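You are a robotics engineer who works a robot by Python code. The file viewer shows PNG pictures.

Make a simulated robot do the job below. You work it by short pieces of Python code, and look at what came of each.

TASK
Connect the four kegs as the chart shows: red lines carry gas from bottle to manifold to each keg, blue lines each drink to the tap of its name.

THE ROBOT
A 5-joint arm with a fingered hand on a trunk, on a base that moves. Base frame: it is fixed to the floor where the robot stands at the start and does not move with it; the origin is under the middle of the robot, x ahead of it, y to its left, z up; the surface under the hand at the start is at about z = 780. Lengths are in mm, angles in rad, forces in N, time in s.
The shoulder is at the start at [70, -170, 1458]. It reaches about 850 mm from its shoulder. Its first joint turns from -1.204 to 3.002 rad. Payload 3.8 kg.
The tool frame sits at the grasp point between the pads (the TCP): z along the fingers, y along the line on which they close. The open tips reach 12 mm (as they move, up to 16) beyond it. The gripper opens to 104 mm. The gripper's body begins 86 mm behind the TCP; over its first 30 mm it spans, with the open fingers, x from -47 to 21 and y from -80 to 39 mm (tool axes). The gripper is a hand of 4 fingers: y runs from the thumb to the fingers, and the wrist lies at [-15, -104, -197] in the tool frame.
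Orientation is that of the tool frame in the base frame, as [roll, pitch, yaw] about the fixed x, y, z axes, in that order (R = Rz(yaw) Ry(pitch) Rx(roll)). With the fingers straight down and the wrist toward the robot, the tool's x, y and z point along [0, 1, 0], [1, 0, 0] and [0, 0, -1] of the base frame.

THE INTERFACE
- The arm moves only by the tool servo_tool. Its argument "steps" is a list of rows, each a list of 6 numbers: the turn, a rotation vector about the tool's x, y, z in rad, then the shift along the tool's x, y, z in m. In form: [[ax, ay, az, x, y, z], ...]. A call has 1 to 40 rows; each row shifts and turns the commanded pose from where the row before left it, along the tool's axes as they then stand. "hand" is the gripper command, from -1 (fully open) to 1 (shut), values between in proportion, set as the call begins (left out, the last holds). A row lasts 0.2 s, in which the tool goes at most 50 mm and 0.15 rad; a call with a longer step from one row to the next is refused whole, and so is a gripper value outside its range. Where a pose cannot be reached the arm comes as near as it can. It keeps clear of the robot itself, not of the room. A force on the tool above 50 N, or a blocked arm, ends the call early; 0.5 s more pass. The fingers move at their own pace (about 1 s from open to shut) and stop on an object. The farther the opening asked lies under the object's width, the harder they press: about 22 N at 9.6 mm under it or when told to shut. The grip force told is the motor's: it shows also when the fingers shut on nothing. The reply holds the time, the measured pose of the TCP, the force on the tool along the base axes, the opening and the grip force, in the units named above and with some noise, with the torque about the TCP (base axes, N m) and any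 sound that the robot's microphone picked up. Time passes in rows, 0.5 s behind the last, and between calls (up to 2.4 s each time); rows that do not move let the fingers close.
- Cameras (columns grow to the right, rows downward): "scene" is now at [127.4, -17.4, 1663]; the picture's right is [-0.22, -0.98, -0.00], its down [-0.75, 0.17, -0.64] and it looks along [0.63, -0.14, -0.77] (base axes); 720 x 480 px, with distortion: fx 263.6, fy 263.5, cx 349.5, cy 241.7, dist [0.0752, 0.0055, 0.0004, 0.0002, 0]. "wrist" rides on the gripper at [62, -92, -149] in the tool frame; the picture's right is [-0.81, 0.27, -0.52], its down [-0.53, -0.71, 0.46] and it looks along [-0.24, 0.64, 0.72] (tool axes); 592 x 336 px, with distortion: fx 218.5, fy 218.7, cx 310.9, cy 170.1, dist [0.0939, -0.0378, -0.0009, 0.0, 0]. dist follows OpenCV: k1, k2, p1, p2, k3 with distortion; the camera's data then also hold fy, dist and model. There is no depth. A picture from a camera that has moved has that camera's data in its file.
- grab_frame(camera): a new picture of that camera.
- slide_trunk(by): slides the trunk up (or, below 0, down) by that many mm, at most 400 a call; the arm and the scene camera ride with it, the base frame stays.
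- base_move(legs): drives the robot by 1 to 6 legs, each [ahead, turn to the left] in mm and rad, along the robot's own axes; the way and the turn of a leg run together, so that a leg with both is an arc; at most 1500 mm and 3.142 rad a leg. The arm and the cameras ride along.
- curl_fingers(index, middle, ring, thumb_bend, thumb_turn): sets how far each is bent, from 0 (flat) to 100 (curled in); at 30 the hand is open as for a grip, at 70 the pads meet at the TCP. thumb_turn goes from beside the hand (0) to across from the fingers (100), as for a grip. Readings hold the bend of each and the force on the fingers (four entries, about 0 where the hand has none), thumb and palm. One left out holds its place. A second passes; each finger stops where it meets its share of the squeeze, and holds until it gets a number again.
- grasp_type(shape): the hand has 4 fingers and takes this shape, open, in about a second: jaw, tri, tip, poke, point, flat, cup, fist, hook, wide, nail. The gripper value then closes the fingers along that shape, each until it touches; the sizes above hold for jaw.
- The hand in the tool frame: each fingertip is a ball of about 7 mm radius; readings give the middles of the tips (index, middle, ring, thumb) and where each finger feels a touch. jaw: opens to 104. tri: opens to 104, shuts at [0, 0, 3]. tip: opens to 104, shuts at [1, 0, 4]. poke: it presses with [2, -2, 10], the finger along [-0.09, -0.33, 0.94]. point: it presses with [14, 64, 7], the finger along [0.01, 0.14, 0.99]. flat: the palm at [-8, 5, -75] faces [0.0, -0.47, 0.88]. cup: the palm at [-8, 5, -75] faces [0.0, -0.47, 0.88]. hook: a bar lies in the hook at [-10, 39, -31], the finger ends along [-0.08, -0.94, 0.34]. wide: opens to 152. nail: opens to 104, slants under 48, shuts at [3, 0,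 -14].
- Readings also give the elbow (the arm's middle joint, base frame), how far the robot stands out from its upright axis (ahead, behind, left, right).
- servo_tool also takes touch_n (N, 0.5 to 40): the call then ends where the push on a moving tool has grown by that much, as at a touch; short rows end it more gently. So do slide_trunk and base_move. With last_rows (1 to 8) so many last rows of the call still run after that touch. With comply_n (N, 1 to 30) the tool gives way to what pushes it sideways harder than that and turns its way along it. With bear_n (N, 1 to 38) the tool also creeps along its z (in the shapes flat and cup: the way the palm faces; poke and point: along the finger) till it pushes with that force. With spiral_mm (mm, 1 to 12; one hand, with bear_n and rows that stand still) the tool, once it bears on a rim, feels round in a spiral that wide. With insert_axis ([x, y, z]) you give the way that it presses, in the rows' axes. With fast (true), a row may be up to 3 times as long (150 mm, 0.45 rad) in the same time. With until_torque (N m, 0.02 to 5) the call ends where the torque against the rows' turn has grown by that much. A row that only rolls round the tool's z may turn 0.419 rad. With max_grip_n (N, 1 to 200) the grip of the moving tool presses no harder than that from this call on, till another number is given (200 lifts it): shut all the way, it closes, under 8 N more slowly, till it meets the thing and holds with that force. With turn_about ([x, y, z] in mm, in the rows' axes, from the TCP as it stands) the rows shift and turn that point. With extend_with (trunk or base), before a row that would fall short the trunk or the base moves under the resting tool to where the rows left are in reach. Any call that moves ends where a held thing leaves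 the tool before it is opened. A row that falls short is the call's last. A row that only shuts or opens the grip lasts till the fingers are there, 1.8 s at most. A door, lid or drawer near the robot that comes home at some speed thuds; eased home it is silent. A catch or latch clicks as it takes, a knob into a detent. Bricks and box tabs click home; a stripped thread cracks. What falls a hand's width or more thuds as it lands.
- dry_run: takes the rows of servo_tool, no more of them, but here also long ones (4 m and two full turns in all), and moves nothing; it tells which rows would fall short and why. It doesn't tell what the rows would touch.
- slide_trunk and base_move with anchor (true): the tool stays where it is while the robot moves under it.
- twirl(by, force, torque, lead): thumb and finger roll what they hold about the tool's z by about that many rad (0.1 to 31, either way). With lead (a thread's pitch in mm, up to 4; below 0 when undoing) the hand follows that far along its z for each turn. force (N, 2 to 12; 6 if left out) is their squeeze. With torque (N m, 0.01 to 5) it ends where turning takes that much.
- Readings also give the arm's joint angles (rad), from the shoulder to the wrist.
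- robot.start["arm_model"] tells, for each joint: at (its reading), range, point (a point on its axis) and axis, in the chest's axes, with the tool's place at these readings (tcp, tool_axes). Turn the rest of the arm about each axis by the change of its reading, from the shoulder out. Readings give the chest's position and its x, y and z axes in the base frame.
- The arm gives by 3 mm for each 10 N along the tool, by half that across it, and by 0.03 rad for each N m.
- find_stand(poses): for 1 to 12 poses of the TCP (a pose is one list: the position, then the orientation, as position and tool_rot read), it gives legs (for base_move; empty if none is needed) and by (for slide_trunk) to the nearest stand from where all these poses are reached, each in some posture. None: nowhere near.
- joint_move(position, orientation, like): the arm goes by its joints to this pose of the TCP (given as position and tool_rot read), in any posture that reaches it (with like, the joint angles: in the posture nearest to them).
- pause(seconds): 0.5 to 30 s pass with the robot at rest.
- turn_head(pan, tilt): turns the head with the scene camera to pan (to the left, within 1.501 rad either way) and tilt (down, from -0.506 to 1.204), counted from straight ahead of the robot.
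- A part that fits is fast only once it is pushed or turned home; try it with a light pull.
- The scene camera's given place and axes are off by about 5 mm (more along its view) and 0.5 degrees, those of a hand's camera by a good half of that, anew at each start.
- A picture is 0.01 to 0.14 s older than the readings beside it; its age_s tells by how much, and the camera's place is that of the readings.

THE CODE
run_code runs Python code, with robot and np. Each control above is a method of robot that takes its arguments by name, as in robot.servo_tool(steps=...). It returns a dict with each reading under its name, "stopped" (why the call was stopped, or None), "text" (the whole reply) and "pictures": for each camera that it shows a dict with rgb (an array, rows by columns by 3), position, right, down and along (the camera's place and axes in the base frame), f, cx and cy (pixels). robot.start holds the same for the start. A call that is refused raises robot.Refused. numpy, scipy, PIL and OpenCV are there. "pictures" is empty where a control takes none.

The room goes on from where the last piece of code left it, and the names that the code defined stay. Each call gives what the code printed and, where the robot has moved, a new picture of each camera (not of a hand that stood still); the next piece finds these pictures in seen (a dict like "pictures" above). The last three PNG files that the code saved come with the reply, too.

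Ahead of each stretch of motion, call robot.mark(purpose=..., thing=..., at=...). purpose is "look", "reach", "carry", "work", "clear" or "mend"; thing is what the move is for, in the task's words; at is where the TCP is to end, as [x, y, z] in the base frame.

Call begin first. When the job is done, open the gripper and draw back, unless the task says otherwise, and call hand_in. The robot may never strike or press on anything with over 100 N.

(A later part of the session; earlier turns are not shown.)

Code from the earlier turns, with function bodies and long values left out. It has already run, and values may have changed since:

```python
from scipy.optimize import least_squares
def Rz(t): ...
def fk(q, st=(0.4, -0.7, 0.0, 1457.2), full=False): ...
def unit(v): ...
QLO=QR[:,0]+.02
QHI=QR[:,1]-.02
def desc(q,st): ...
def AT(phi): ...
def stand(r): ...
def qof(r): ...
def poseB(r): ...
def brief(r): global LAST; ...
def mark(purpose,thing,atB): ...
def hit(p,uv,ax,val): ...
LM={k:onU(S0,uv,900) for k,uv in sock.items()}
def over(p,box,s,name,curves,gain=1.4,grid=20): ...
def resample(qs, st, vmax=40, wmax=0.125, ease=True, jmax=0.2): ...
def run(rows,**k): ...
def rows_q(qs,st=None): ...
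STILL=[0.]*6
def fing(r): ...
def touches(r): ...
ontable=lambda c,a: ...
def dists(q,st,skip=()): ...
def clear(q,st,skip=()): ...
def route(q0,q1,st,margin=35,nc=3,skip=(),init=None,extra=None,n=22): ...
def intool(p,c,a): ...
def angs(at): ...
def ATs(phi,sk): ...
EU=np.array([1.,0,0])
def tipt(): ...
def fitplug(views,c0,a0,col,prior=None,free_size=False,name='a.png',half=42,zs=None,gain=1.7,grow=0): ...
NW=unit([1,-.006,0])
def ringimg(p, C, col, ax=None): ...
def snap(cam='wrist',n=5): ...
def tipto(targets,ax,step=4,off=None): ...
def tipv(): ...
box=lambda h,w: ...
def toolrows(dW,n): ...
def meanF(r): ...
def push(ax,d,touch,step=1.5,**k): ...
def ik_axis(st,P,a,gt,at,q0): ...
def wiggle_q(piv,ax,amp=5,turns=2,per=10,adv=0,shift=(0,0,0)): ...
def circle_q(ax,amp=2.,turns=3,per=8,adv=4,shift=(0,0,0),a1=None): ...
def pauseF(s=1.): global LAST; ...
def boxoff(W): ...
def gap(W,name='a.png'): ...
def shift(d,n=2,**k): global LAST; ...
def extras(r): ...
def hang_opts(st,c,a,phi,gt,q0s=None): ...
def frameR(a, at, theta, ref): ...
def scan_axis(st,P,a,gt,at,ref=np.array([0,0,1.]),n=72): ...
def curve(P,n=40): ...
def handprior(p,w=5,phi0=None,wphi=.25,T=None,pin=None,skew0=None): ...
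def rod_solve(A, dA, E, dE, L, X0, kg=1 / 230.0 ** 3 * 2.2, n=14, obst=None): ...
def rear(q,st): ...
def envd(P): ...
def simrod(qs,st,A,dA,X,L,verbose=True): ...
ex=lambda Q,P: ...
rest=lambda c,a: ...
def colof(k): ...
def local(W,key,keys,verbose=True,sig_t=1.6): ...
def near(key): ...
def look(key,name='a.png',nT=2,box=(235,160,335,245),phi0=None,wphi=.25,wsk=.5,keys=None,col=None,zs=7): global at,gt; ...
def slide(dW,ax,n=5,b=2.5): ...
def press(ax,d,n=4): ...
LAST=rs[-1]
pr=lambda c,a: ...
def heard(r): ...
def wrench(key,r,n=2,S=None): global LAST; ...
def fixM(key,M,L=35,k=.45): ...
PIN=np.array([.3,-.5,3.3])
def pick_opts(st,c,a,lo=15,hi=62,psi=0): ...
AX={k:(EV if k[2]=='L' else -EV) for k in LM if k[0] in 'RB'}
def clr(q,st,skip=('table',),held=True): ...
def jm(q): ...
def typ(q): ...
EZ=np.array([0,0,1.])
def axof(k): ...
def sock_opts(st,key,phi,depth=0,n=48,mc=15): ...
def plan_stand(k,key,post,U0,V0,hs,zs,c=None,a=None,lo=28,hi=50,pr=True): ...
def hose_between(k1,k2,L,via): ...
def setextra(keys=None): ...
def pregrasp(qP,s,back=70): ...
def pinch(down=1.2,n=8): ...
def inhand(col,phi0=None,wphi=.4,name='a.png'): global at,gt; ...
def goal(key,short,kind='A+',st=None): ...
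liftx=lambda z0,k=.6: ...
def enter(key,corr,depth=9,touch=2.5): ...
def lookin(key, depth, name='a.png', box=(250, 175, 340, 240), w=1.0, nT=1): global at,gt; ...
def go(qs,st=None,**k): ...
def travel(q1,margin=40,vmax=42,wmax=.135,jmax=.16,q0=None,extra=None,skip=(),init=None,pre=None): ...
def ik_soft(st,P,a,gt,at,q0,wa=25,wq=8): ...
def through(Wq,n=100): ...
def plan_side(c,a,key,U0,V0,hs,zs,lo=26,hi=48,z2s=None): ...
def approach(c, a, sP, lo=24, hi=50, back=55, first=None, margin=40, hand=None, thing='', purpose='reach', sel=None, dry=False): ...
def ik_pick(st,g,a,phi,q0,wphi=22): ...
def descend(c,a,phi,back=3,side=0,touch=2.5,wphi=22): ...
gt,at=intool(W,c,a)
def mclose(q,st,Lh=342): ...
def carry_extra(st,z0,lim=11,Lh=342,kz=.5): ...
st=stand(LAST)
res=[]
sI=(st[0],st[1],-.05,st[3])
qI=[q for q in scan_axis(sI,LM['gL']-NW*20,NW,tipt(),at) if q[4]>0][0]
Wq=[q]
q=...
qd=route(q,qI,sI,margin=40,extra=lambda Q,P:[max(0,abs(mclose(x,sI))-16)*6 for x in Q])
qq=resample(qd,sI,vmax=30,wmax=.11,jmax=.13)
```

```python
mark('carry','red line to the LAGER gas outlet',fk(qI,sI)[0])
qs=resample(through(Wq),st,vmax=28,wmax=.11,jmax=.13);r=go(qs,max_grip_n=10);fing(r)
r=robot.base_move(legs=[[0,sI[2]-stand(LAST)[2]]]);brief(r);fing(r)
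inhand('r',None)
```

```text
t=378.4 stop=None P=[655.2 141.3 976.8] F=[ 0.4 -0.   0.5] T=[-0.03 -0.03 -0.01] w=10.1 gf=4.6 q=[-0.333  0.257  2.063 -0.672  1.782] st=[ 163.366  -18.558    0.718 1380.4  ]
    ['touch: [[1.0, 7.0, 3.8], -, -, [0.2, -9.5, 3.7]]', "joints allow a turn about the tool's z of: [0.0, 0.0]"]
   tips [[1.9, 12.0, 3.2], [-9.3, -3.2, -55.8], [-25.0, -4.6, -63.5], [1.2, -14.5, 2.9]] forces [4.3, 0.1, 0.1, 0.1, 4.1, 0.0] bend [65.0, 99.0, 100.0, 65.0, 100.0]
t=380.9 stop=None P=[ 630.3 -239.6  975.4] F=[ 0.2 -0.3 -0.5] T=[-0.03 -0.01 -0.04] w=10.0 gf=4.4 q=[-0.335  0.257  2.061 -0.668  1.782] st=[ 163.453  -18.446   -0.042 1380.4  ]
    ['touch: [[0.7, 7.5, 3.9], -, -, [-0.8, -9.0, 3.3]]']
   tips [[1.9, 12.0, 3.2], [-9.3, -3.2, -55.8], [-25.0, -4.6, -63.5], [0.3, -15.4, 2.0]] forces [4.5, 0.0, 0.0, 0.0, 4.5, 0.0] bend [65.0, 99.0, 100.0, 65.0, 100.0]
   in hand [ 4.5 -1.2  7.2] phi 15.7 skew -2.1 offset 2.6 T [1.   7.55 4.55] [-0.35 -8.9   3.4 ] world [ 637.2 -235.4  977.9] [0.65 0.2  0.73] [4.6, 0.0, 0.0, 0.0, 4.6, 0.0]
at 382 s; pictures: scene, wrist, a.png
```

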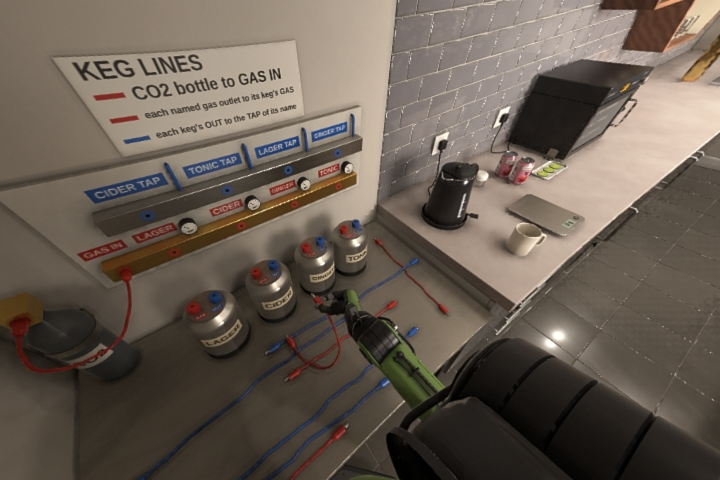

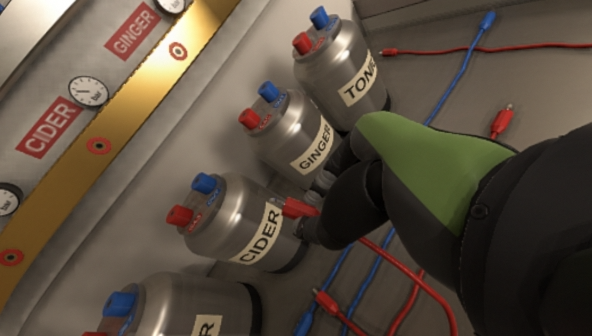

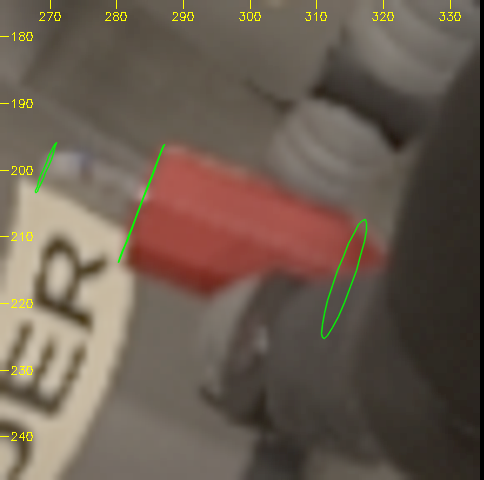

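```python
r=robot.servo_tool(steps=[STILL]*3,max_grip_n=200);brief(r);fing(r);inhand('r',None)
st=stand(LAST)
for h in (st[2],.1,.25):
  for z in (st[3],1440):
    s=(st[0],st[1],h,z)
    for q in scan_axis(s,LM['gL']+NW*6,NW,tipt(),at):
        if q[4]>0:
            D=dists(q,s);print(round(h,2),round(z),desc(q,s),round(mclose(q,s)),clr(q,s),'self',round(D['self'].min()))
```

```text
t=382.6 stop=None P=[ 630.4 -239.5  975.5] F=[-0.3 -0.  -0.6] T=[0.02 0.04 0.01] w=11.1 gf=9.9 q=[-0.335  0.257  2.061 -0.67   1.782] st=[ 163.193  -18.781   -0.041 1380.4  ]
    ['mean force: [0.2, -0.11, -0.3]', 'touch: [[1.5, 7.0, 4.0], -, -, [-0.3, -8.8, 4.0]]', "joints allow a turn about the tool's z of: [0.0, 0.0]"]
   tips [[0.3, 11.3, 4.1], [-8.9, -2.7, -58.1], [-25.1, -4.4, -64.9], [-0.2, -13.9, 2.6]] forces [9.8, 0.0, 0.1, 0.0, 9.6, 0.0] bend [66.0, 100.0, 100.0, 65.0, 100.0]
   in hand [ 4.6 -1.5  6.6] phi 16.1 skew -1.9 offset 2.0 T [0.45 7.2  4.25] [ 0.2  -9.15  2.7 ] world [ 636.6 -235.5  978.2] [0.66 0.2  0.73] [9.8, 0.0, 0.0, 0.0, 9.8, 0.0]
-0.04 1380 q[ 1.22 -0.26  0.43 -1.44  1.98] y[-0.04 -0.69 -0.72] z[ 0.28  0.68 -0.67] wr[ 827.  -60. 1291.] el[ 548. -118. 1295.] cam[ 914.  -53. 1262.] 20 (6, 'tubes', 23) self 63
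0.1 1380 q[ 1.06 -0.12  0.8  -1.64  1.99] y[-0.04 -0.71 -0.7 ] z[ 0.28  0.66 -0.69] wr[ 827.  -54. 1292.] el[ 552. -109. 1241.] cam[ 914.  -48. 1264.] 20 (9, 'tubes', 23) self 71
0.1 1440 q[ 1.02 -0.12  0.66 -1.46  1.98] y[-0.04 -0.71 -0.7 ] z[ 0.28  0.66 -0.69] wr[ 827.  -54. 1293.] el[ 548. -111. 1290.] cam[ 914.  -48. 1264.] 20 (9, 'tubes', 23) self 70
0.25 1380 q[ 0.97  0.03  1.01 -1.77  2.01] y[-0.04 -0.76 -0.65] z[ 0.28  0.61 -0.74] wr[ 827.  -39. 1296.] el[ 562. -102. 1212.] cam[ 914.  -35. 1267.] 22 (19, 'tubes', 23) self 83
0.25 1440 q[ 0.91  0.03  0.91 -1.61  2.01] y[-0.04 -0.76 -0.65] z[ 0.28  0.61 -0.74] wr[ 827.  -39. 1296.] el[ 553. -104. 1255.] cam[ 914.  -35. 1267.] 22 (19, 'tubes', 23) self 80
at 384 s; pictures: scene, wrist, a.png
```

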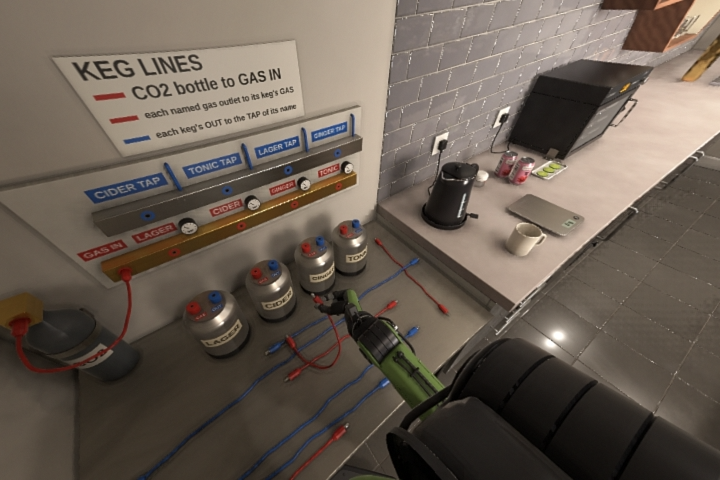

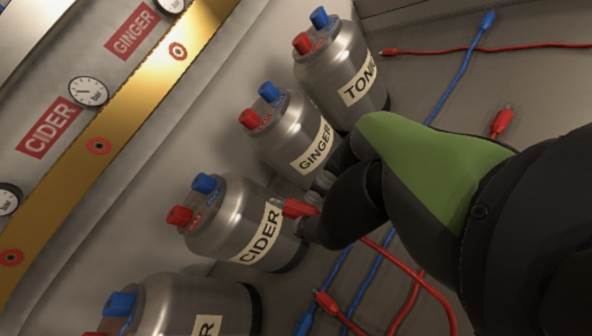

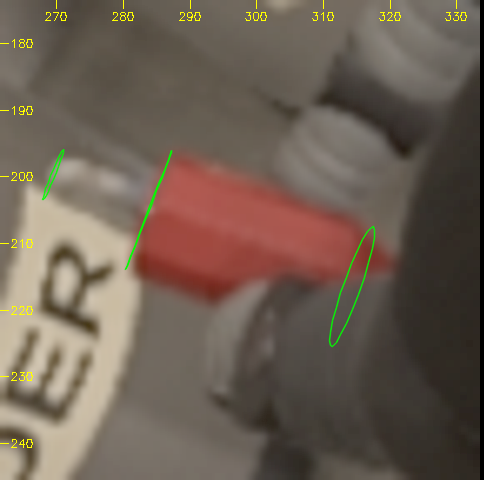

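```python
def ydirs(yaw): return np.array([np.sin(np.radians(yaw)),np.cos(np.radians(yaw)),0])
for h in (st[2],.3):
  s=(st[0],st[1],h,st[3])
  for c_ in [(640,-240,788),(600,-120,788),(560,-50,788),(690,-100,788)]:
    o=[]
    for yaw in range(-60,200,10):
        for ph,q in pick_opts(s,np.array(c_,float),ydirs(yaw),-12,58):
            if jm(q)>.03: o.append(f"{yaw}:{ph:.0f}/{q[4]:.1f}/{clear(q,s,('table',))[0]}")
    print(round(h,2),c_,' '.join(o))
```

```text
-0.04 (640, -240, 788) 0:-6/-0.0/72 10:1/0.2/76 20:8/0.4/74 30:16/0.6/75 40:27/0.9/78 50:46/1.2/79
-0.04 (600, -120, 788) -20:-9/-0.5/-4 -10:-1/-0.3/5 0:5/-0.0/15 10:12/0.1/10 20:19/0.4/15 30:28/0.6/24 40:40/0.8/16
-0.04 (560, -50, 788) -30:-9/-0.8/-56 -20:-2/-0.5/-47 -10:5/-0.3/-37 0:11/-0.1/-40 10:18/0.1/-33 20:25/0.3/-30 30:33/0.5/-32 40:43/0.7/-42 190:-3/-2.8/24
-0.04 (690, -100, 788) -20:-6/-0.4/19 -10:1/-0.2/25 0:7/-0.0/22 10:14/0.2/26 20:22/0.4/29 30:31/0.6/28 40:44/0.9/19
0.3 (640, -240, 788) 0:-7/0.5/85 10:-1/0.7/88 20:7/1.0/94 30:20/1.3/95 140:-8/2.6/7 150:0/2.8/12 180:19/-2.9/-20
0.3 (600, -120, 788) -20:-8/-0.0/80 -10:-2/0.2/84 0:5/0.5/87 10:14/0.7/89 20:25/1.0/91 30:49/1.4/91 190:24/-2.6/-3
0.3 (560, -50, 788) -30:-8/-0.3/39 -20:-1/-0.0/49 -10:6/0.2/59 0:13/0.4/65 10:22/0.7/65 20:34/0.9/67 30:54/1.2/60
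0.3 (690, -100, 788) -20:-10/-0.0/32 -10:-3/0.2/24 0:4/0.4/24 10:12/0.6/35 20:22/0.9/34 30:39/1.2/40
at 384 s; pictures: none, as the robot has not moved
```

```python
for h in (.45,.6):
  s=(st[0],st[1],h,st[3])
  for c_ in [(545,110,788),(545,30,788),(690,120,788)]:
    o=[]
    for yaw in range(-70,60,10):
        for ph,q in pick_opts(s,np.array(c_,float),ydirs(yaw),-12,58):
            if jm(q)>.03: o.append(f"{yaw}:{ph:.0f}/{q[4]:.1f}/{clear(q,s,('table',))[0]}")
    print(round(h,2),c_,' '.join(o))
  for q in sock_opts(s,'gL',33): print('   ',desc(q,s),clr(q,s))
  for q in sock_opts(s,'kLg',30,mc=5): print('    post',desc(q,s))
  for q in hang_opts(s,(690,5,807),(-.3,0,-.95),28,PIN): print('    hang',desc(q,s),clear(q,s,('table',)))
S=snap('scene');print(hit(S,(291,342),2,788),hit(S,(320,367),2,850))
```

```text
0.45 (545, 110, 788) -50:-7/-0.5/-24 -40:0/-0.3/-14 -30:7/-0.1/-17 -20:13/0.1/-9 -10:20/0.3/-4 0:29/0.5/-4 10:39/0.7/-12 20:54/1.0/-14
0.45 (545, 30, 788) -40:-7/-0.3/29 -30:-0/-0.1/25 -20:7/0.1/35 -10:14/0.4/43 0:23/0.6/45 10:34/0.8/48 20:51/1.1/42
0.45 (690, 120, 788) -40:-5/-0.3/37 -30:2/-0.0/43 -20:9/0.2/29 -10:16/0.4/24 0:25/0.6/28 10:36/0.9/35 20:54/1.1/43
    q[ 0.69  0.24  1.44 -1.73  2.27] y[-0.   -0.77 -0.63] z[ 0.55  0.53 -0.65] wr[ 782.  -17. 1272.] el[ 545. -113. 1146.] cam[ 873.  -28. 1266.] (19, 'gasbar', 18)
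    post q[ 0.11  0.1   1.82 -0.77 -1.12] y[0.32 0.95 0.  ] z[ 0.82 -0.28 -0.5 ] wr[ 622.  -20. 1120.] el[ 375. -144. 1048.] cam[ 629.  -10. 1029.]
    hang q[-0.14  0.02  1.56 -0.52 -1.09] y[ 0.32  0.94 -0.1 ] z[ 0.65 -0.3  -0.7 ] wr[537. -36. 968.] el[ 288. -155. 1040.] cam[519. -27. 879.] (40, 'kegL', 20)
0.6 (545, 110, 788) -50:-7/-0.3/19 -40:0/-0.1/30 -30:7/0.1/25 -20:14/0.3/33 -10:22/0.5/35 0:33/0.8/40 10:49/1.1/39
0.6 (545, 30, 788) -40:-6/-0.1/67 -30:1/0.2/72 -20:8/0.4/75 -10:17/0.7/77 0:28/0.9/75 10:47/1.2/77
0.6 (690, 120, 788) -40:-7/-0.1/51 -30:0/0.1/36 -20:7/0.3/42 -10:15/0.6/36 0:25/0.8/30 10:40/1.1/36
    q[ 0.62  0.42  1.51 -1.82  2.32] y[-0.01 -0.86 -0.52] z[ 0.55  0.43 -0.72] wr[ 782.   10. 1273.] el[ 562. -118. 1144.] cam[ 873.   -2. 1268.] (19, 'gasbar', 18)
    q[-1.05  2.46  1.57 -0.03 -1.21] y[-0.   -0.5  -0.87] z[ 0.55  0.72 -0.42] wr[ 782.  -83. 1252.] el[ 638. -159. 1487.] cam[ 872.  -91. 1242.] (19, 'gasbar', 18)
    post q[-0.01  0.37  1.9  -0.76 -0.84] y[0.28 0.96 0.  ] z[ 0.83 -0.24 -0.5 ] wr[ 624.  -28. 1120.] el[ 407. -204. 1063.] cam[ 630.  -17. 1029.]
    hang q[-0.23  0.19  1.62 -0.48 -0.87] y[ 0.27  0.96 -0.08] z[ 0.67 -0.25 -0.7 ] wr[539. -47. 968.] el[ 312. -199. 1049.] cam[521. -37. 878.] (41, 'kegL', 20)
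[ 672.877 -145.251  788.   ] [ 535.528 -168.919  850.   ]
at 384 s; pictures: none, as the robot has not moved
```

```python
def upright(c,a,U0s=(60,165),V0s=(-18,-150,-300,-400),zs=(1300,1380,1470),hs=np.arange(-.5,1.75,.05),lo=-6,hi=7):
    out=[]
    for U0 in U0s:
      for V0 in V0s:
        for z in zs:
            for h in hs:
                s=(U0,V0,h,z)
                if np.linalg.norm(c-(np.array([U0,V0,z])+Rz(h)@np.array([70,-170,0])))>860: continue
                for ph,q in pick_opts(s,c,a,lo,hi):
                    if jm(q)>.05 and clear(q,s,('table',))[0]>10: out.append((s,ph,q))
    return out
UP={}
for k in ['R1L','R1R','R3L','R3R','R4f','R4n','B1L','B1R','B2L','B2R','B3L','B3R','B4L','B4R']:
    UP[k]=upright(LM[k],AX[k]);g={}
    for s,ph,q in UP[k]: g.setdefault((s[0],s[1],int(np.sign(q[4])*(abs(q[4])>1.2))),[]).append((s[2],s[3],q))
    print(k,'; '.join(f"{kk[0]},{kk[1]},{kk[2]}: h{min(x[0] for x in v):.2f}..{max(x[0] for x in v):.2f}" for kk,v in g.items()))
```

```text
R1L 
R1R 165,-18,-1: h0.15..0.20
R3L 60,-18,0: h-0.15..0.70; 60,-18,1: h0.75..0.95; 60,-150,1: h0.90..1.30; 60,-300,1: h1.25..1.70; 60,-400,1: h1.40..1.40; 165,-18,0: h-0.00..0.40; 165,-300,1: h1.60..1.70; 165,-400,1: h1.65..1.65
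R3R 165,-18,1: h-0.05..-0.05
R4f 
R4n 60,-400,0: h1.55..1.60; 165,-300,0: h1.45..1.45; 165,-400,0: h1.45..1.45
B1L 
B1R 60,-400,-1: h0.25..0.35; 165,-18,1: h-0.20..-0.20; 165,-300,-1: h0.35..0.35
B2L 60,-18,1: h1.65..1.70; 60,-150,1: h1.65..1.65
B2R 165,-18,1: h-0.25..-0.20; 165,-150,1: h-0.15..-0.15; 165,-400,-1: h0.15..0.20
B3L 60,-18,1: h1.50..1.50
B3R 
B4L 60,-18,0: h0.05..0.95; 60,-18,1: h1.00..1.25; 60,-150,0: h0.65..0.95; 60,-150,1: h1.00..1.65; 60,-300,1: h1.10..1.70; 60,-400,1: h1.30..1.45; 165,-18,0: h0.10..0.70; 165,-18,1: h0.75..0.80; 165,-150,1: h1.15..1.30; 165,-300,1: h1.35..1.70; 165,-400,1: h1.45..1.45
B4R
at 384 s; pictures: none, as the robot has not moved
```

```python
s=(st[0],st[1],.72,st[3])
for c_ in [(690,215,788),(680,180,788)]:
    o=[]
    for yaw in range(-20,30,5):
        for ph,q in pick_opts(s,np.array(c_,float),ydirs(yaw),15,58):
            if jm(q)>.03: o.append(f"{yaw}:{ph:.0f}/{q[4]:.1f}/{clear(q,s,('table',))[:2]}")
    print(c_,' '.join(o))
print(min(clear(qof(LAST),(st[0],st[1],h,st[3])) for h in np.linspace(st[2],.72,14)))
mark('mend','red line for the LAGER gas',(690,215,800))
r=robot.base_move(legs=[[0,.72-stand(LAST)[2]]]);brief(r);fing(r)
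S=snap('scene');over(S,(240,230,480,420),4,'a.png',[],1.7,20);
```

```text
(690, 215, 788) -15:18/0.6/(68, 'self') -10:23/0.7/(68, 'self') -5:29/0.9/(70, 'self') 0:36/1.0/(70, 'self') 5:45/1.1/(70, 'self')
(680, 180, 788) -15:16/0.6/(75, 'self') -10:20/0.7/(74, 'self') -5:26/0.8/(74, 'self') 0:33/1.0/(75, 'self') 5:43/1.1/(74, 'self')
(54, 'kegL', 19)
t=386.1 stop=None P=[656.  140.  976.1] F=[0.6 0.5 0.4] T=[ 0.05 -0.01  0.01] w=10.3 gf=9.6 q=[-0.333  0.258  2.059 -0.668  1.784] st=[ 163.43   -19.054    0.715 1380.4  ]
    ['touch: [[1.4, 7.3, 4.0], -, -, [0.1, -8.6, 2.4]]']
   tips [[0.3, 11.3, 4.1], [-9.2, -2.4, -58.7], [-25.1, -4.4, -64.9], [-0.2, -13.9, 2.6]] forces [9.2, 0.0, 0.1, 0.0, 9.1, 0.1] bend [66.0, 100.0, 100.0, 65.0, 100.0]
at 386 s; pictures: scene, wrist, a.png
```

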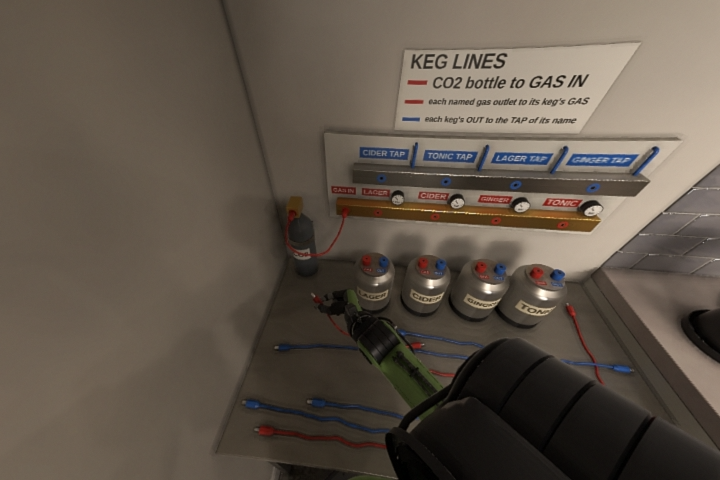

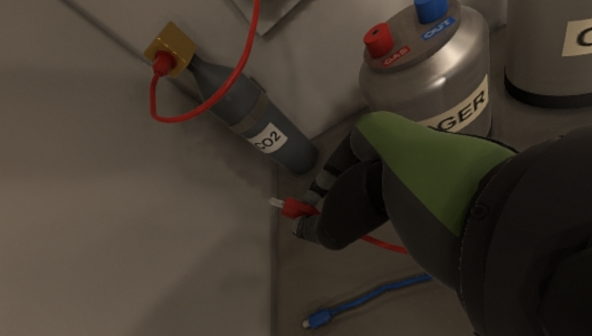

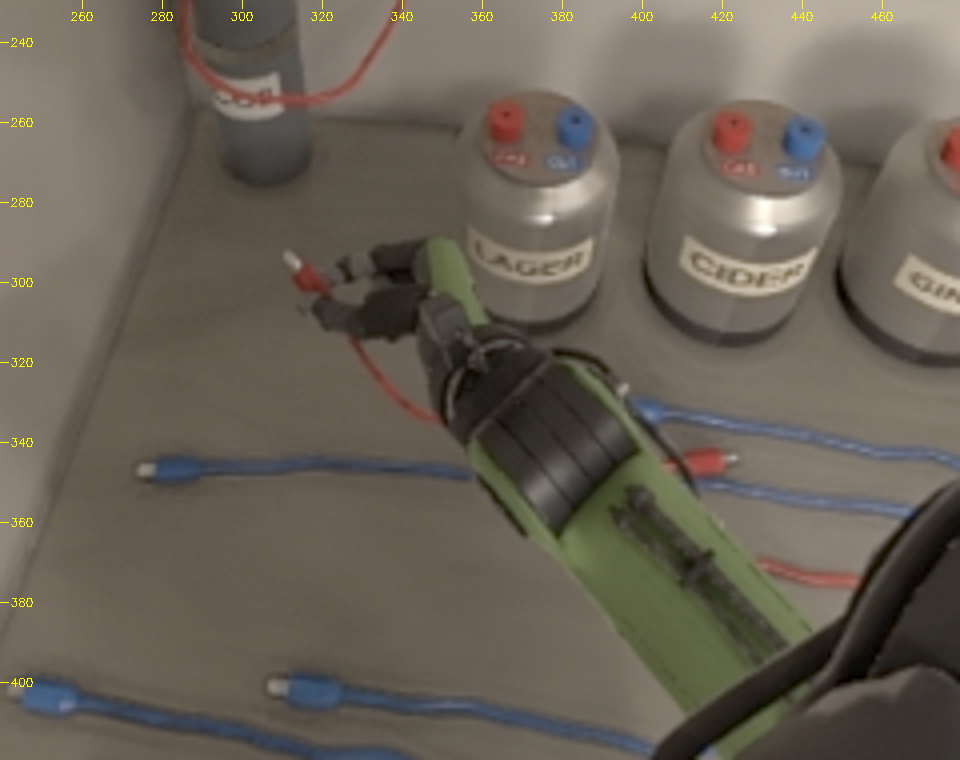

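```python
cL=np.array([690,236,788.]);aL=ydirs(0)
r=descend(cL,aL,38,back=5,touch=4)
inhand('r',None)
```

```text
grasp [ 0.09  0.04  1.2  -0.41  0.96] phi 37.3 skew -0.0 [ 1. -0.  0.] (65, 'self', 0)
t=389.9 stop=None P=[689.2 228.2 800. ] F=[-0.4 -0.3 -0.1] T=[-0.    0.01  0.05] w=10.3 gf=9.7 q=[ 0.075  0.042  1.262 -0.459  0.955] st=[ 163.28   -18.67     0.714 1380.4  ]
    ['touch: [[1.2, 6.9, 3.5], -, -, [-0.3, -8.7, 2.8]]', "joints allow a turn about the tool's z of: [0.0, 0.0]"]
t=391.9 stop=stopped in row 6: the force on the tool changed by as much as was asked; the commanded pose now lies on the row's line, as far along as the tool got P=[689.6 228.4 792.5] F=[ 0.  -0.2  0.7] T=[-0.04  0.    0.01] w=9.3 gf=16.8 q=[ 0.087  0.042  1.208 -0.414  0.956] st=[ 163.193  -18.781    0.714 1380.3  ]
    ['touch: [[2.2, 6.8, 3.7], -, -, [2.2, -8.5, 3.2]]', "joints allow a turn about the tool's z of: [0.0, 0.0]", "stopped in row 6: the force on the tool changed by as much as was asked; the commanded pose now lies on the row's line, as far along as the tool got"]
   pinch point [689.1 230.6 790.1] phi 37.3 skew -0.1 y [ 1.    -0.001  0.002]
   tips [[4.0, 11.0, 4.5], [-9.2, -2.4, -58.7], [-25.1, -4.4, -64.9], [1.6, -13.0, 2.6]] forces [15.0, 0.0, 0.0, 0.0, 15.1, 0.0] bend [66.0, 100.0, 100.0, 65.0, 100.0]
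   in hand [ 4.5 -1.2  7.8] phi 27.6 skew -0.9 offset 2.0 T [1.05 6.85 3.85] [ 1.1 -8.7  2.3] world [688.8 237.7 790. ] [-0.02  0.99  0.17] [9.8, 0.0, 0.0, 0.1, 9.5, 0.0]
at 393 s; pictures: scene, wrist, a.png
```

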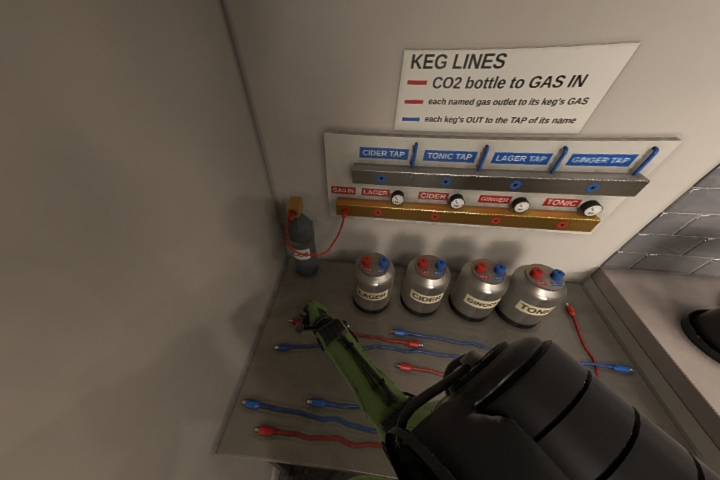

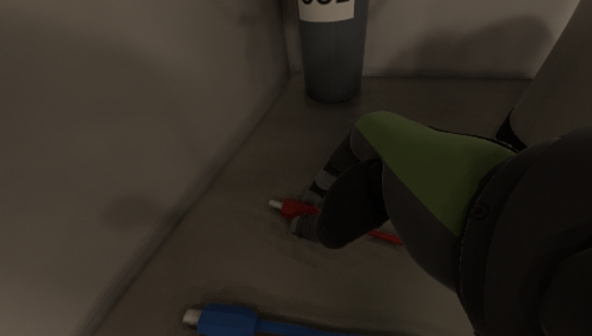

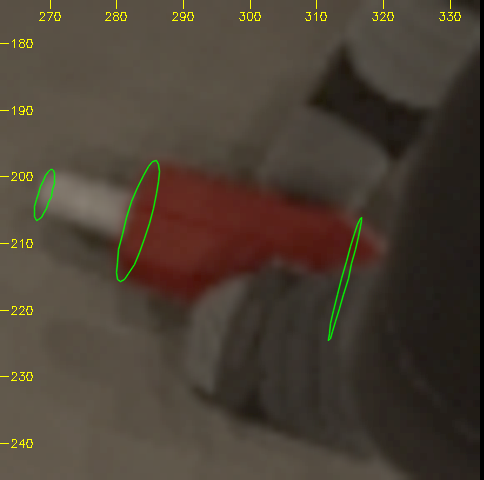

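```python
P,R=poseB(LAST);g=P+R@PIN;st=stand(LAST);pf,Rf=fk(qof(LAST),st)
q1=ik_pick(st,pf+Rf@PIN+aL*9+EZ*.3,aL,38,qof(LAST))
r=run([STILL,STILL]+rows_q(resample(through([qof(LAST),q1]),st,vmax=4,ease=False)),hand=0.5);fing(r)
W=snap();c,a=fitplug([W],cL,aL,'r',ontable,half=36,grow=-3,name='b.png');gt,at=intool(W,c,a);print(gt,angs(at),'offset',(gt[2]-3.3)*at[0]-(gt[0]-.3)*at[2],pauseF(.5))
r=robot.servo_tool(steps=[STILL]*8,hand=1.0);brief(r);fing(r);inhand('r',np.degrees(np.arctan2(at[2],at[0])))
```

```text
t=395.6 stop=None P=[691.7 238.8 792.2] F=[0.6 0.7 0.6] T=[0.02 0.02 0.02] w=23.6 gf=0.0 q=[ 0.106  0.03   1.183 -0.401  0.953] st=[ 163.453  -18.446    0.714 1380.4  ]
    ['touch: [-, -, -, [-4.9, -20.1, 11.9]]', "joints allow a turn about the tool's z of: [0.0, 0.0]"]
   tips [[0.6, 18.7, 4.7], [-8.9, -4.6, -48.3], [-25.3, -6.1, -56.2], [-0.1, -18.7, 3.5]] forces [0.1, 0.1, 0.0, 0.0, 0.6, 0.1] bend [60.0, 94.0, 95.0, 61.0, 100.0]
[-4.071 -1.147  2.307] phi 38.0 skew 2.7 offset 1.9030599088081859 [0.041 0.076 0.29 ]
t=398.7 stop=None P=[691.7 238.6 792.3] F=[0.2 0.7 0. ] T=[ 0.   -0.03 -0.01] w=11.4 gf=10.0 q=[ 0.106  0.03   1.183 -0.401  0.953] st=[ 163.379  -18.657    0.714 1380.4  ]
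    ['mean force: [-0.02, -0.15, 0.49]', 'touch: [[1.0, 8.1, 4.2], -, -, [0.4, -6.9, 3.1]]', "joints allow a turn about the tool's z of: [0.0, 0.0]"]
   tips [[0.7, 12.3, 3.9], [-8.8, -2.5, -58.1], [-25.5, -4.8, -64.2], [-0.6, -12.4, 2.7]] forces [9.3, 0.1, 0.1, 0.1, 9.2, 0.0] bend [65.0, 100.0, 100.0, 66.0, 100.0]
   in hand [-4.4  0.3  2.9] phi 37.4 skew 0.1 offset 2.5 T [0.8  8.4  3.95] [ 0.7  -7.3   2.95] world [691.4 236.3 787.4] [0.   1.   0.01] [9.2, 0.1, 0.0, 0.0, 9.2, 0.0]
at 400 s; pictures: scene, wrist, b.png, a.png
```

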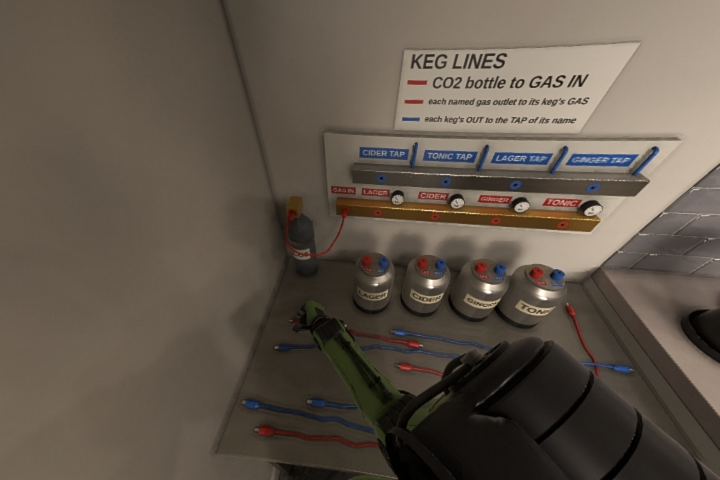

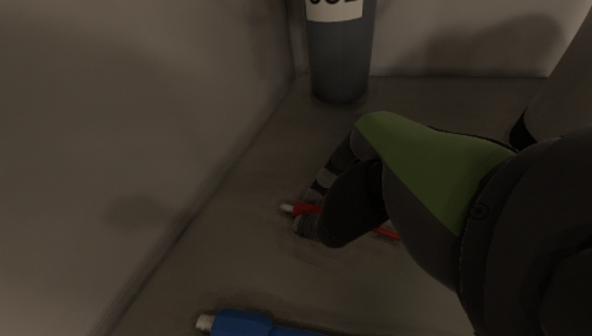

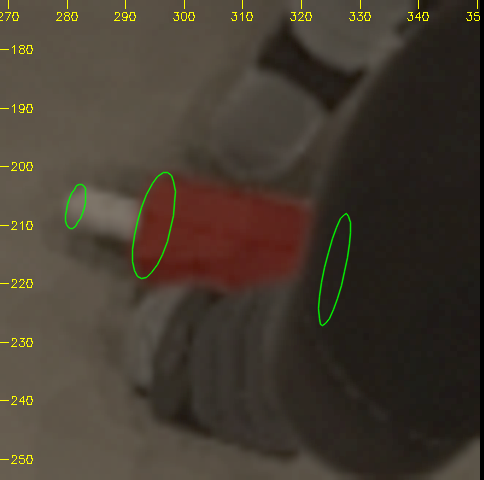

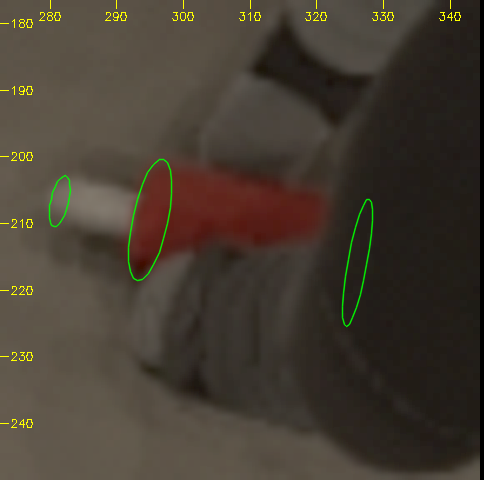

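```python
YZ=-.085
def ik_pick(st,g,a,phi,q0,wphi=22,yz=None):
    yz=YZ if yz is None else yz
    def f(q):
        p,R=fk(q,st);t=R.T@a;return np.r_[p+R@PIN-g,300*(R[2,1]-yz),150*t[1],wphi*(np.arctan2(t[2],t[0])-np.radians(phi))]
    return least_squares(f,np.clip(q0,QLO+.01,QHI-.01),bounds=(QLO,QHI)).x
P,R=poseB(LAST);st=stand(LAST);pf,Rf=fk(qof(LAST),st);g0=pf+Rf@PIN
q1=ik_pick(st,g0-aL*7+EZ*1.2+EU*.5,aL,38,qof(LAST));R1=fk(q1,st)[1];print(q1,angs(R1.T@aL),R1[:,1])
r=run([STILL,STILL]+rows_q(resample(through([qof(LAST),q1]),st,vmax=4,wmax=.05,ease=False)),hand=0.55);fing(r)
qs=[qof(LAST)];pf,Rf=fk(qof(LAST),st)
for d in np.arange(1,7): qs.append(ik_pick(st,pf+Rf@PIN-EZ*d,aL,38,qs[-1]))
r=run(rows_q(qs),touch_n=2.5);fing(r);P,R=poseB(LAST);print([(P+R@np.array(LAST['fingertips'][i])).round(1) for i in(0,3)])
W=snap();c,a=fitplug([W],cL,aL,'r',ontable,half=36,grow=-3,name='b.png');gt,at=intool(W,c,a);print(gt,angs(at),'offset',(gt[2]-3.3)*at[0]-(gt[0]-.3)*at[2],pauseF(.5),touches(LAST))
```

```text
[ 0.13   0.038  1.229 -0.593  0.945] phi 32.8 skew -0.2 [ 0.996 -0.003 -0.084]
t=402.1 stop=None P=[690.5 231.6 793.3] F=[-0.   0.3  0.4] T=[ 0.02 -0.02  0.  ] w=20.8 gf=0.0 q=[ 0.129  0.037  1.232 -0.593  0.948] st=[ 163.465  -18.545    0.714 1380.4  ]
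    ["joints allow a turn about the tool's z of: [0.0, 0.0]"]
   tips [[0.9, 17.7, 4.0], [-8.8, -2.5, -58.1], [-25.5, -4.8, -64.2], [0.6, -18.9, 2.9]] forces [0.2, 0.0, 0.0, 0.1, 0.0, 0.0] bend [61.0, 100.0, 100.0, 62.0, 100.0]
t=403.2 stop=stopped in row 3: the force on the tool changed by as much as was asked; the commanded pose now lies on the row's line, as far along as the tool got P=[691.3 231.5 793.6] F=[-0.1  1.5  0.7] T=[-0.01 -0.02 -0.04] w=23.7 gf=0.0 q=[ 0.133  0.038  1.225 -0.59   0.948] st=[ 163.094  -18.794    0.714 1380.4  ]
    ['touch: [[-4.6, 19.6, 11.4], -, -, -]', "joints allow a turn about the tool's z of: [0.0, 0.0]", "stopped in row 3: the force on the tool changed by as much as was asked; the commanded pose now lies on the row's line, as far along as the tool got"]
   tips [[0.2, 18.6, 3.7], [-9.3, -2.3, -51.5], [-24.7, -6.5, -58.3], [0.4, -19.8, 2.6]] forces [1.2, 0.1, 0.1, 0.1, 0.0, 0.1] bend [61.0, 95.0, 97.0, 62.0, 100.0]
[array([709.6, 233.6, 789. ]), array([671.5, 233.4, 793.3])]
[0.459 0.155 8.023] phi 32.9 skew 1.4 offset 3.8777287514480228 [-0.228 -0.19   1.12 ] [array([-4.6, 19.8, 11.4]), None, None, None]
at 404 s; pictures: scene, wrist, b.png
```

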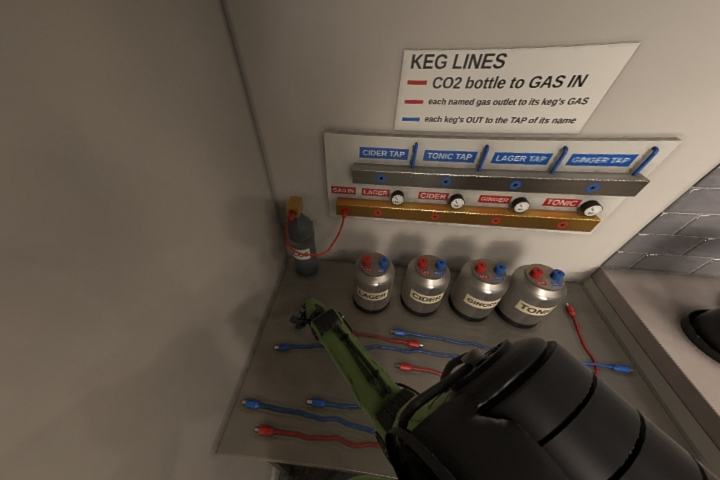

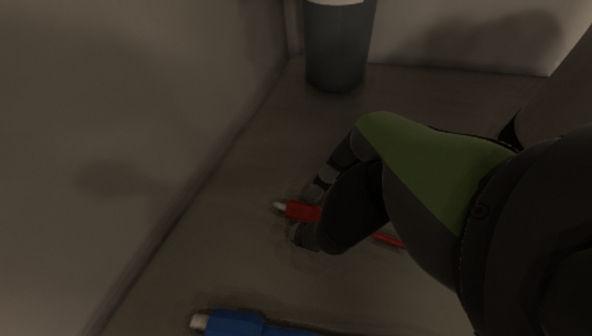

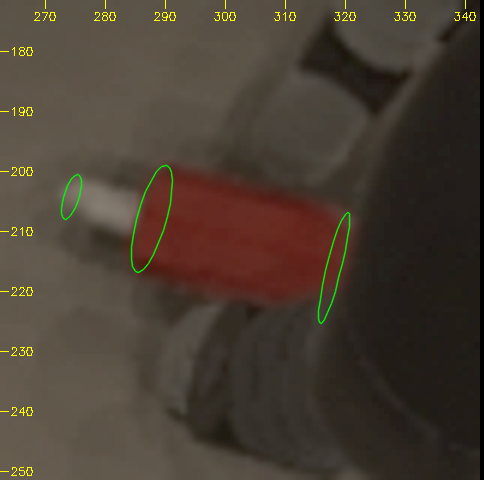

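```python
YZ=-.012
pf,Rf=fk(qof(LAST),st);g0=pf+Rf@PIN
q1=ik_pick(st,g0-EZ*1.2,aL,36,qof(LAST));q2=ik_pick(st,g0-EZ*3.5,aL,36,q1);q3=ik_pick(st,g0-EZ*6,aL,36,q2)
r=run(rows_q([qof(LAST),(q1+qof(LAST))/2,q1,q2,q3])+[STILL]*2);fing(r);print(meanF(r));P,R=poseB(LAST);print([(P+R@np.array(LAST['fingertips'][i])).round(1) for i in(0,3)])
```

```text
t=405.3 stop=None P=[693.  231.5 792.6] F=[-0.8 -0.   9.1] T=[ 0.02 -0.07 -0.03] w=25.0 gf=0.1 q=[ 0.105  0.04   1.189 -0.415  0.949] st=[ 163.554  -19.239    0.714 1379.1  ]
    ['mean force: [-0.63, -1.09, 8.18]', 'touch: [[-5.4, 19.6, 10.7], -, -, [-4.8, -21.0, 11.2]]', "joints allow a turn about the tool's z of: [0.0, 0.0]"]
   tips [[0.2, 18.6, 3.7], [-9.3, -2.3, -51.5], [-24.7, -6.5, -58.3], [1.1, -20.2, 2.9]] forces [6.6, 0.1, 0.0, 0.1, 2.1, 0.1] bend [61.0, 95.0, 97.0, 60.0, 100.0]
[-0.487 -1.161  8.18 ]
[array([711.5, 234. , 789.8]), array([672.7, 234.1, 791. ])]
at 405 s; pictures: scene, wrist
```

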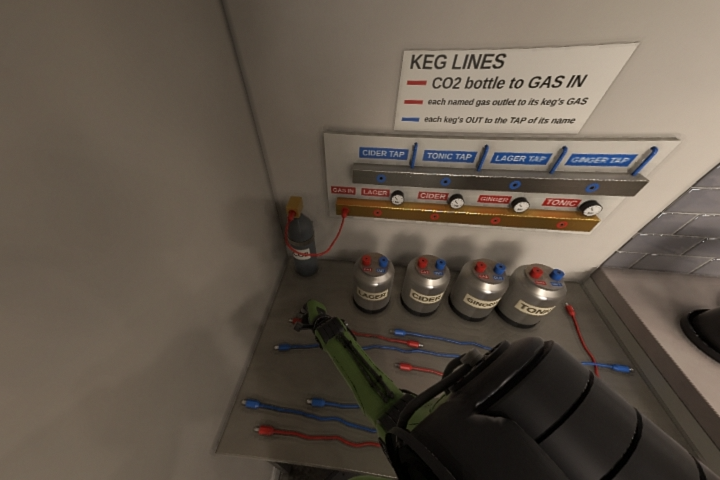

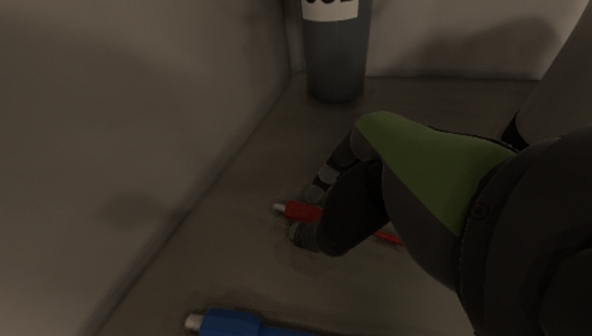

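```python
r=robot.servo_tool(steps=[STILL]*6,hand=1.0);brief(r);fing(r)
pf,Rf=fk(qof(LAST),st);g0=pf+Rf@PIN;qs=[qof(LAST)]
for d in (3,6,9): qs.append(ik_pick(st,g0+EZ*d,aL,36,qs[-1]))
r=run(rows_q(qs)+[STILL]*3);fing(r);gt=np.array([1,0,6.]);at=AT(36);inhand('r',36)
```

```text
t=407.0 stop=None P=[693.5 231.6 791.6] F=[0.7 0.5 6.9] T=[ 0.02 -0.05  0.03] w=11.1 gf=22.0 q=[ 0.105  0.04   1.185 -0.414  0.949] st=[ 163.925  -18.99     0.714 1379.1  ]
    ['mean force: [0.37, -0.84, 7.8]', 'touch: [[0.3, 8.1, 5.3], -, -, [1.1, -9.5, 2.9]]', "joints allow a turn about the tool's z of: [0.0, 0.0]"]
   tips [[0.9, 10.8, 4.2], [-7.5, -2.2, -54.3], [-25.2, -6.7, -61.9], [1.8, -13.0, 1.7]] forces [25.5, 0.0, 0.0, 0.0, 23.0, 0.0] bend [67.0, 98.0, 99.0, 65.0, 100.0]
t=408.4 stop=None P=[690.8 232.1 797.3] F=[-0.1 -0.3  0.2] T=[-0.01 -0.04  0.01] w=11.1 gf=9.4 q=[ 0.096  0.038  1.23  -0.468  0.951] st=[ 164.246  -18.344    0.714 1378.8  ]
    ['mean force: [0.11, -0.23, -0.13]', 'touch: [[0.9, 8.2, 4.6], -, -, [0.3, -8.3, 3.5]]', "joints allow a turn about the tool's z of: [0.0, 0.0]"]
   tips [[0.4, 12.5, 4.1], [-7.7, -1.9, -58.7], [-25.0, -3.6, -65.8], [1.2, -12.7, 2.9]] forces [8.7, 0.0, 0.1, 0.0, 8.6, 0.0] bend [65.0, 100.0, 100.0, 65.0, 100.0]
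   in hand [ 1.2 -0.1  6.4] phi 35.9 skew -1.4 offset 1.9 T [1.1  8.25 4.3 ] [ 1.05 -7.85  2.85] world [690.9 237.3 792.5] [-0.03  1.    0.01] [8.7, 0.1, 0.0, 0.1, 8.7, 0.1]
at 409 s; pictures: scene, wrist, a.png
```

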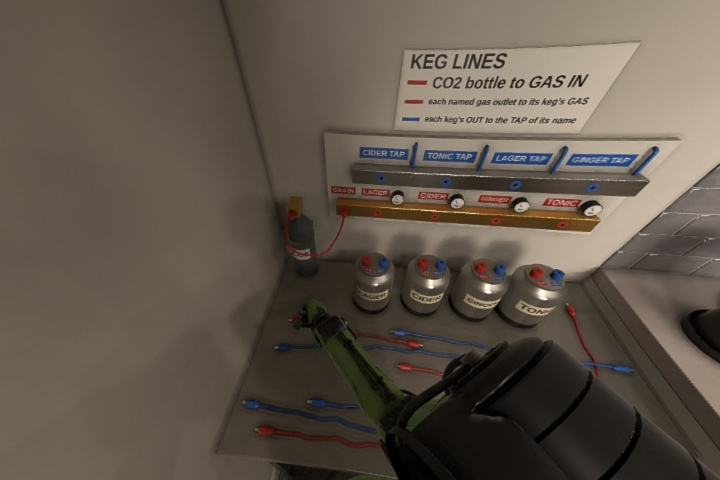

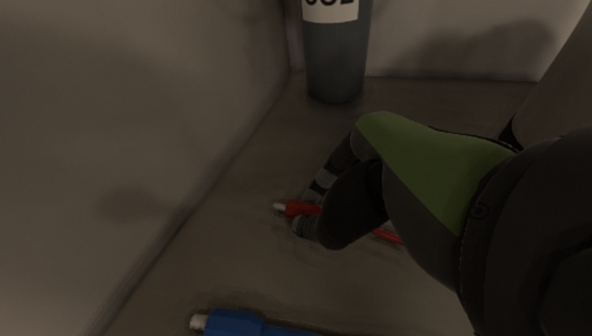

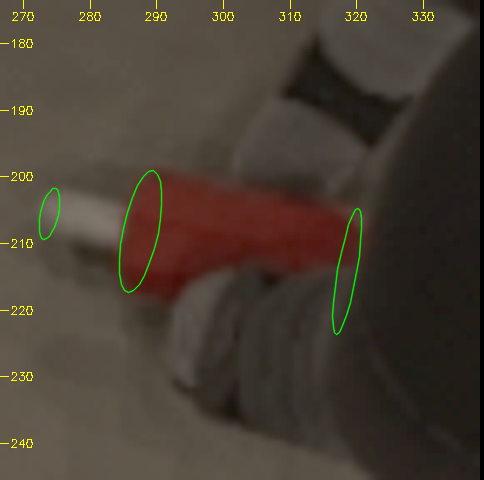

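```python
YZ=0.
st=stand(LAST);sI=(st[0],st[1],-.03,st[3])
qI=[q for q in scan_axis(sI,LM['gL']-NW*20,NW,tipt(),at) if q[4]>0][0];print(desc(qI,sI),mclose(qI,sI),clear(qI,sI))
print([ (q.round(2),clr(q,sI)) for q in scan_axis(sI,LM['gL']+NW*13,NW,tipt(),at) if q[4]>0])
q=qof(LAST);Wq=[q]
for P_,a_ in [((685,238,835),(0,1,.15)),((660,235,915),(.1,.88,.45)),((625,235,1000),(.3,.72,.62))]:
    q=ik_soft(st,np.array(P_,float),unit(a_),gt,at,q,wa=60,wq=10);Wq.append(q);print(desc(q,st),(fk(q,st)[1]@at).round(2),round(mclose(q,st)),clear(q,st))
print('after turn',fk(q,sI)[0].round(),(fk(q,sI)[1]@at).round(2),clear(q,sI),min(clear(q,(st[0],st[1],h,st[3])) for h in np.linspace(.72,-.05,10)))
def wall_extra(st,key,lim=15):
    V=LM[key][1];Z=LM[key][2]
    return lambda Q,P:np.r_[[max(0,abs(mclose(x,st))-lim)*6 for x in Q],np.maximum(0,P[:,0]-(870-np.abs(P[:,1]-V)*.9-np.maximum(0,Z-P[:,2])*1.5))*.4]
qd=route(q,qI,sI,margin=40,extra=wall_extra(sI,'gL'));qq=resample(qd,sI,vmax=30,wmax=.11,jmax=.13)
for x in qq[::3]: print(fk(x,sI)[0].round(),(fk(x,sI)[1]@at).round(1),round(mclose(x,sI)),clear(x,sI))
```

```text
q[ 0.74 -0.28  1.25 -1.5   2.19] y[-0.03 -0.49 -0.87] z[ 0.59  0.69 -0.41] wr[ 743.  -78. 1253.] el[ 475. -102. 1159.] cam[ 833.  -91. 1243.] 13.955553136982786 (17, 'gasbar', 27)
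[(array([ 0.87, -0.26,  1.03, -1.4 ,  2.2 ]), (22, 'gasbar', 18))]
q[ 0.    0.04  1.4  -0.4   1.02] y[ 1.   -0.03  0.06] z[ 0.06  0.7  -0.71] wr[569.  88. 963.] el[ 359.  -90. 1040.] cam[583. 176. 983.] [-0.    0.99  0.15] 13 (45, 'table', 26)
q[-0.15  0.02  1.66 -0.29  1.26] y[ 0.99 -0.15  0.03] z[ 0.14  0.88 -0.46] wr[527.  65. 991.] el[ 314. -119. 1039.] cam[ 549.  140. 1037.] [0.09 0.89 0.45] 15 (57, 'self', 4)
q[-0.26 -0.08  1.98 -0.47  1.52] y[ 0.95 -0.23 -0.21] z[ 0.18  0.95 -0.24] wr[ 486.   62. 1055.] el[ 266. -120. 1044.] cam[ 526.  120. 1114.] [0.29 0.72 0.63] 14 (26, 'self', 5)
after turn [ 670. -148. 1000.] [0.7  0.34 0.63] (26, 'self', 5) (26, 'self', 5)
[ 670. -148. 1000.] [0.7 0.3 0.6] 14 (26, 'self', 5)
[ 699. -167. 1064.] [0.7 0.3 0.7] 15 (40, 'self', 5)
[ 740. -161. 1088.] [0.8 0.1 0.6] 15 (36, 'self', 4)
[ 772. -129. 1084.] [0.9 0.  0.4] 15 (37, 'self', 1)
[ 803.  -83. 1083.] [ 1.  -0.   0.1] 15 (36, 'self', 0)
[ 854.  -25. 1084.] [ 1. -0. -0.] 14 (32, 'gasbar', 27)
at 409 s; pictures: none, as the robot has not moved
```

```python
Wq[-1]=ik_soft(st,np.array([645,215,1005.]),unit((.3,.72,.62)),gt,at,Wq[-2],wa=60,wq=10)
print(clear(Wq[-1],st),min(clear(Wq[-1],(st[0],st[1],h,st[3])) for h in np.linspace(.72,-.05,12)))
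mark('carry','red line to the LAGER gas outlet',fk(qI,sI)[0])
r=go(resample(through(Wq),st,vmax=30,wmax=.11,jmax=.13));fing(r)
r=robot.base_move(legs=[[0,sI[2]-stand(LAST)[2]]]);brief(r);fing(r)
st=stand(LAST);qI=goal('gL',20)
qs=travel(qI,vmax=30,wmax=.11,jmax=.13,extra=wall_extra(st,'gL',14));r=go(qs);fing(r)
look('gL',nT=1,box=(225,160,335,245))
```

```text
(56, 'self', 5) (54, 'kegL', 25)
t=411.9 stop=None P=[ 645.   208.7 1008.2] F=[ 0.7  0.5 -0.4] T=[0.04 0.01 0.  ] w=11.6 gf=9.7 q=[-0.253  0.033  1.993 -0.492  1.616] st=[ 164.147  -18.357    0.714 1378.8  ]
    ['touch: [[0.3, 7.0, 4.1], -, -, [0.4, -7.9, 2.8]]', "joints allow a turn about the tool's z of: [0.175, -0.175]"]
   tips [[0.4, 12.5, 4.1], [-7.7, -1.9, -58.7], [-25.0, -3.6, -65.8], [1.3, -12.7, 3.1]] forces [8.8, 0.0, 0.1, 0.1, 8.9, 0.0] bend [65.0, 100.0, 100.0, 65.0, 100.0]
t=414.4 stop=None P=[ 674.2 -175.8 1006.4] F=[-0.2  0.5 -0.9] T=[-0.01 -0.   -0.03] w=12.5 gf=10.0 q=[-0.25   0.033  1.99  -0.49   1.616] st=[ 164.32   -18.133   -0.028 1378.8  ]
    ['touch: [[0.6, 7.5, 4.7], -, -, [1.2, -7.4, 2.4]]']
   tips [[0.4, 12.5, 4.1], [-7.7, -1.9, -58.7], [-25.0, -3.6, -65.8], [1.3, -12.7, 3.1]] forces [8.7, 0.1, 0.0, 0.0, 8.8, 0.0] bend [66.0, 100.0, 100.0, 65.0, 100.0]
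17 rows [[673, -176, 1006], [718, -170, 1088], [768, -141, 1084], [807, -85, 1088], [864, -6, 1090]] [(57, 'self'), (45, 'self'), (36, 'self'), (36, 'self'), (22, 'gasbar')] 35
t=419.0 stop=None P=[ 867.5   -0.8 1084.8] F=[ 0.6 -0.1 -0.9] T=[-0.    0.01  0.04] w=12.0 gf=10.2 q=[ 0.744 -0.279  1.257 -1.51   2.187] st=[ 164.246  -18.344   -0.027 1378.8  ]
    ['touch: [[1.0, 7.8, 4.1], -, -, [2.5, -6.9, 3.5]]', "joints allow a turn about the tool's z of: [0.0, 0.0]"]
   tips [[0.6, 12.8, 3.6], [-7.7, -1.9, -58.7], [-25.0, -3.6, -65.8], [1.7, -13.4, 2.1]] forces [8.4, 0.0, 0.0, 0.0, 8.1, 0.0] bend [65.0, 100.0, 100.0, 65.0, 100.0]
   in hand [1.5 0.4 6.4] phi 30.6 skew 0.3 tip-sock [-19.7  -4.6   1.3] axis [ 0.995 -0.097  0.019] cost 6.1 local [ 0.2  1.3 -0.7] ray [ 0.43  0.45 -0.78] grip 8.4 8.2
at 420 s; pictures: scene, wrist, a.png
```

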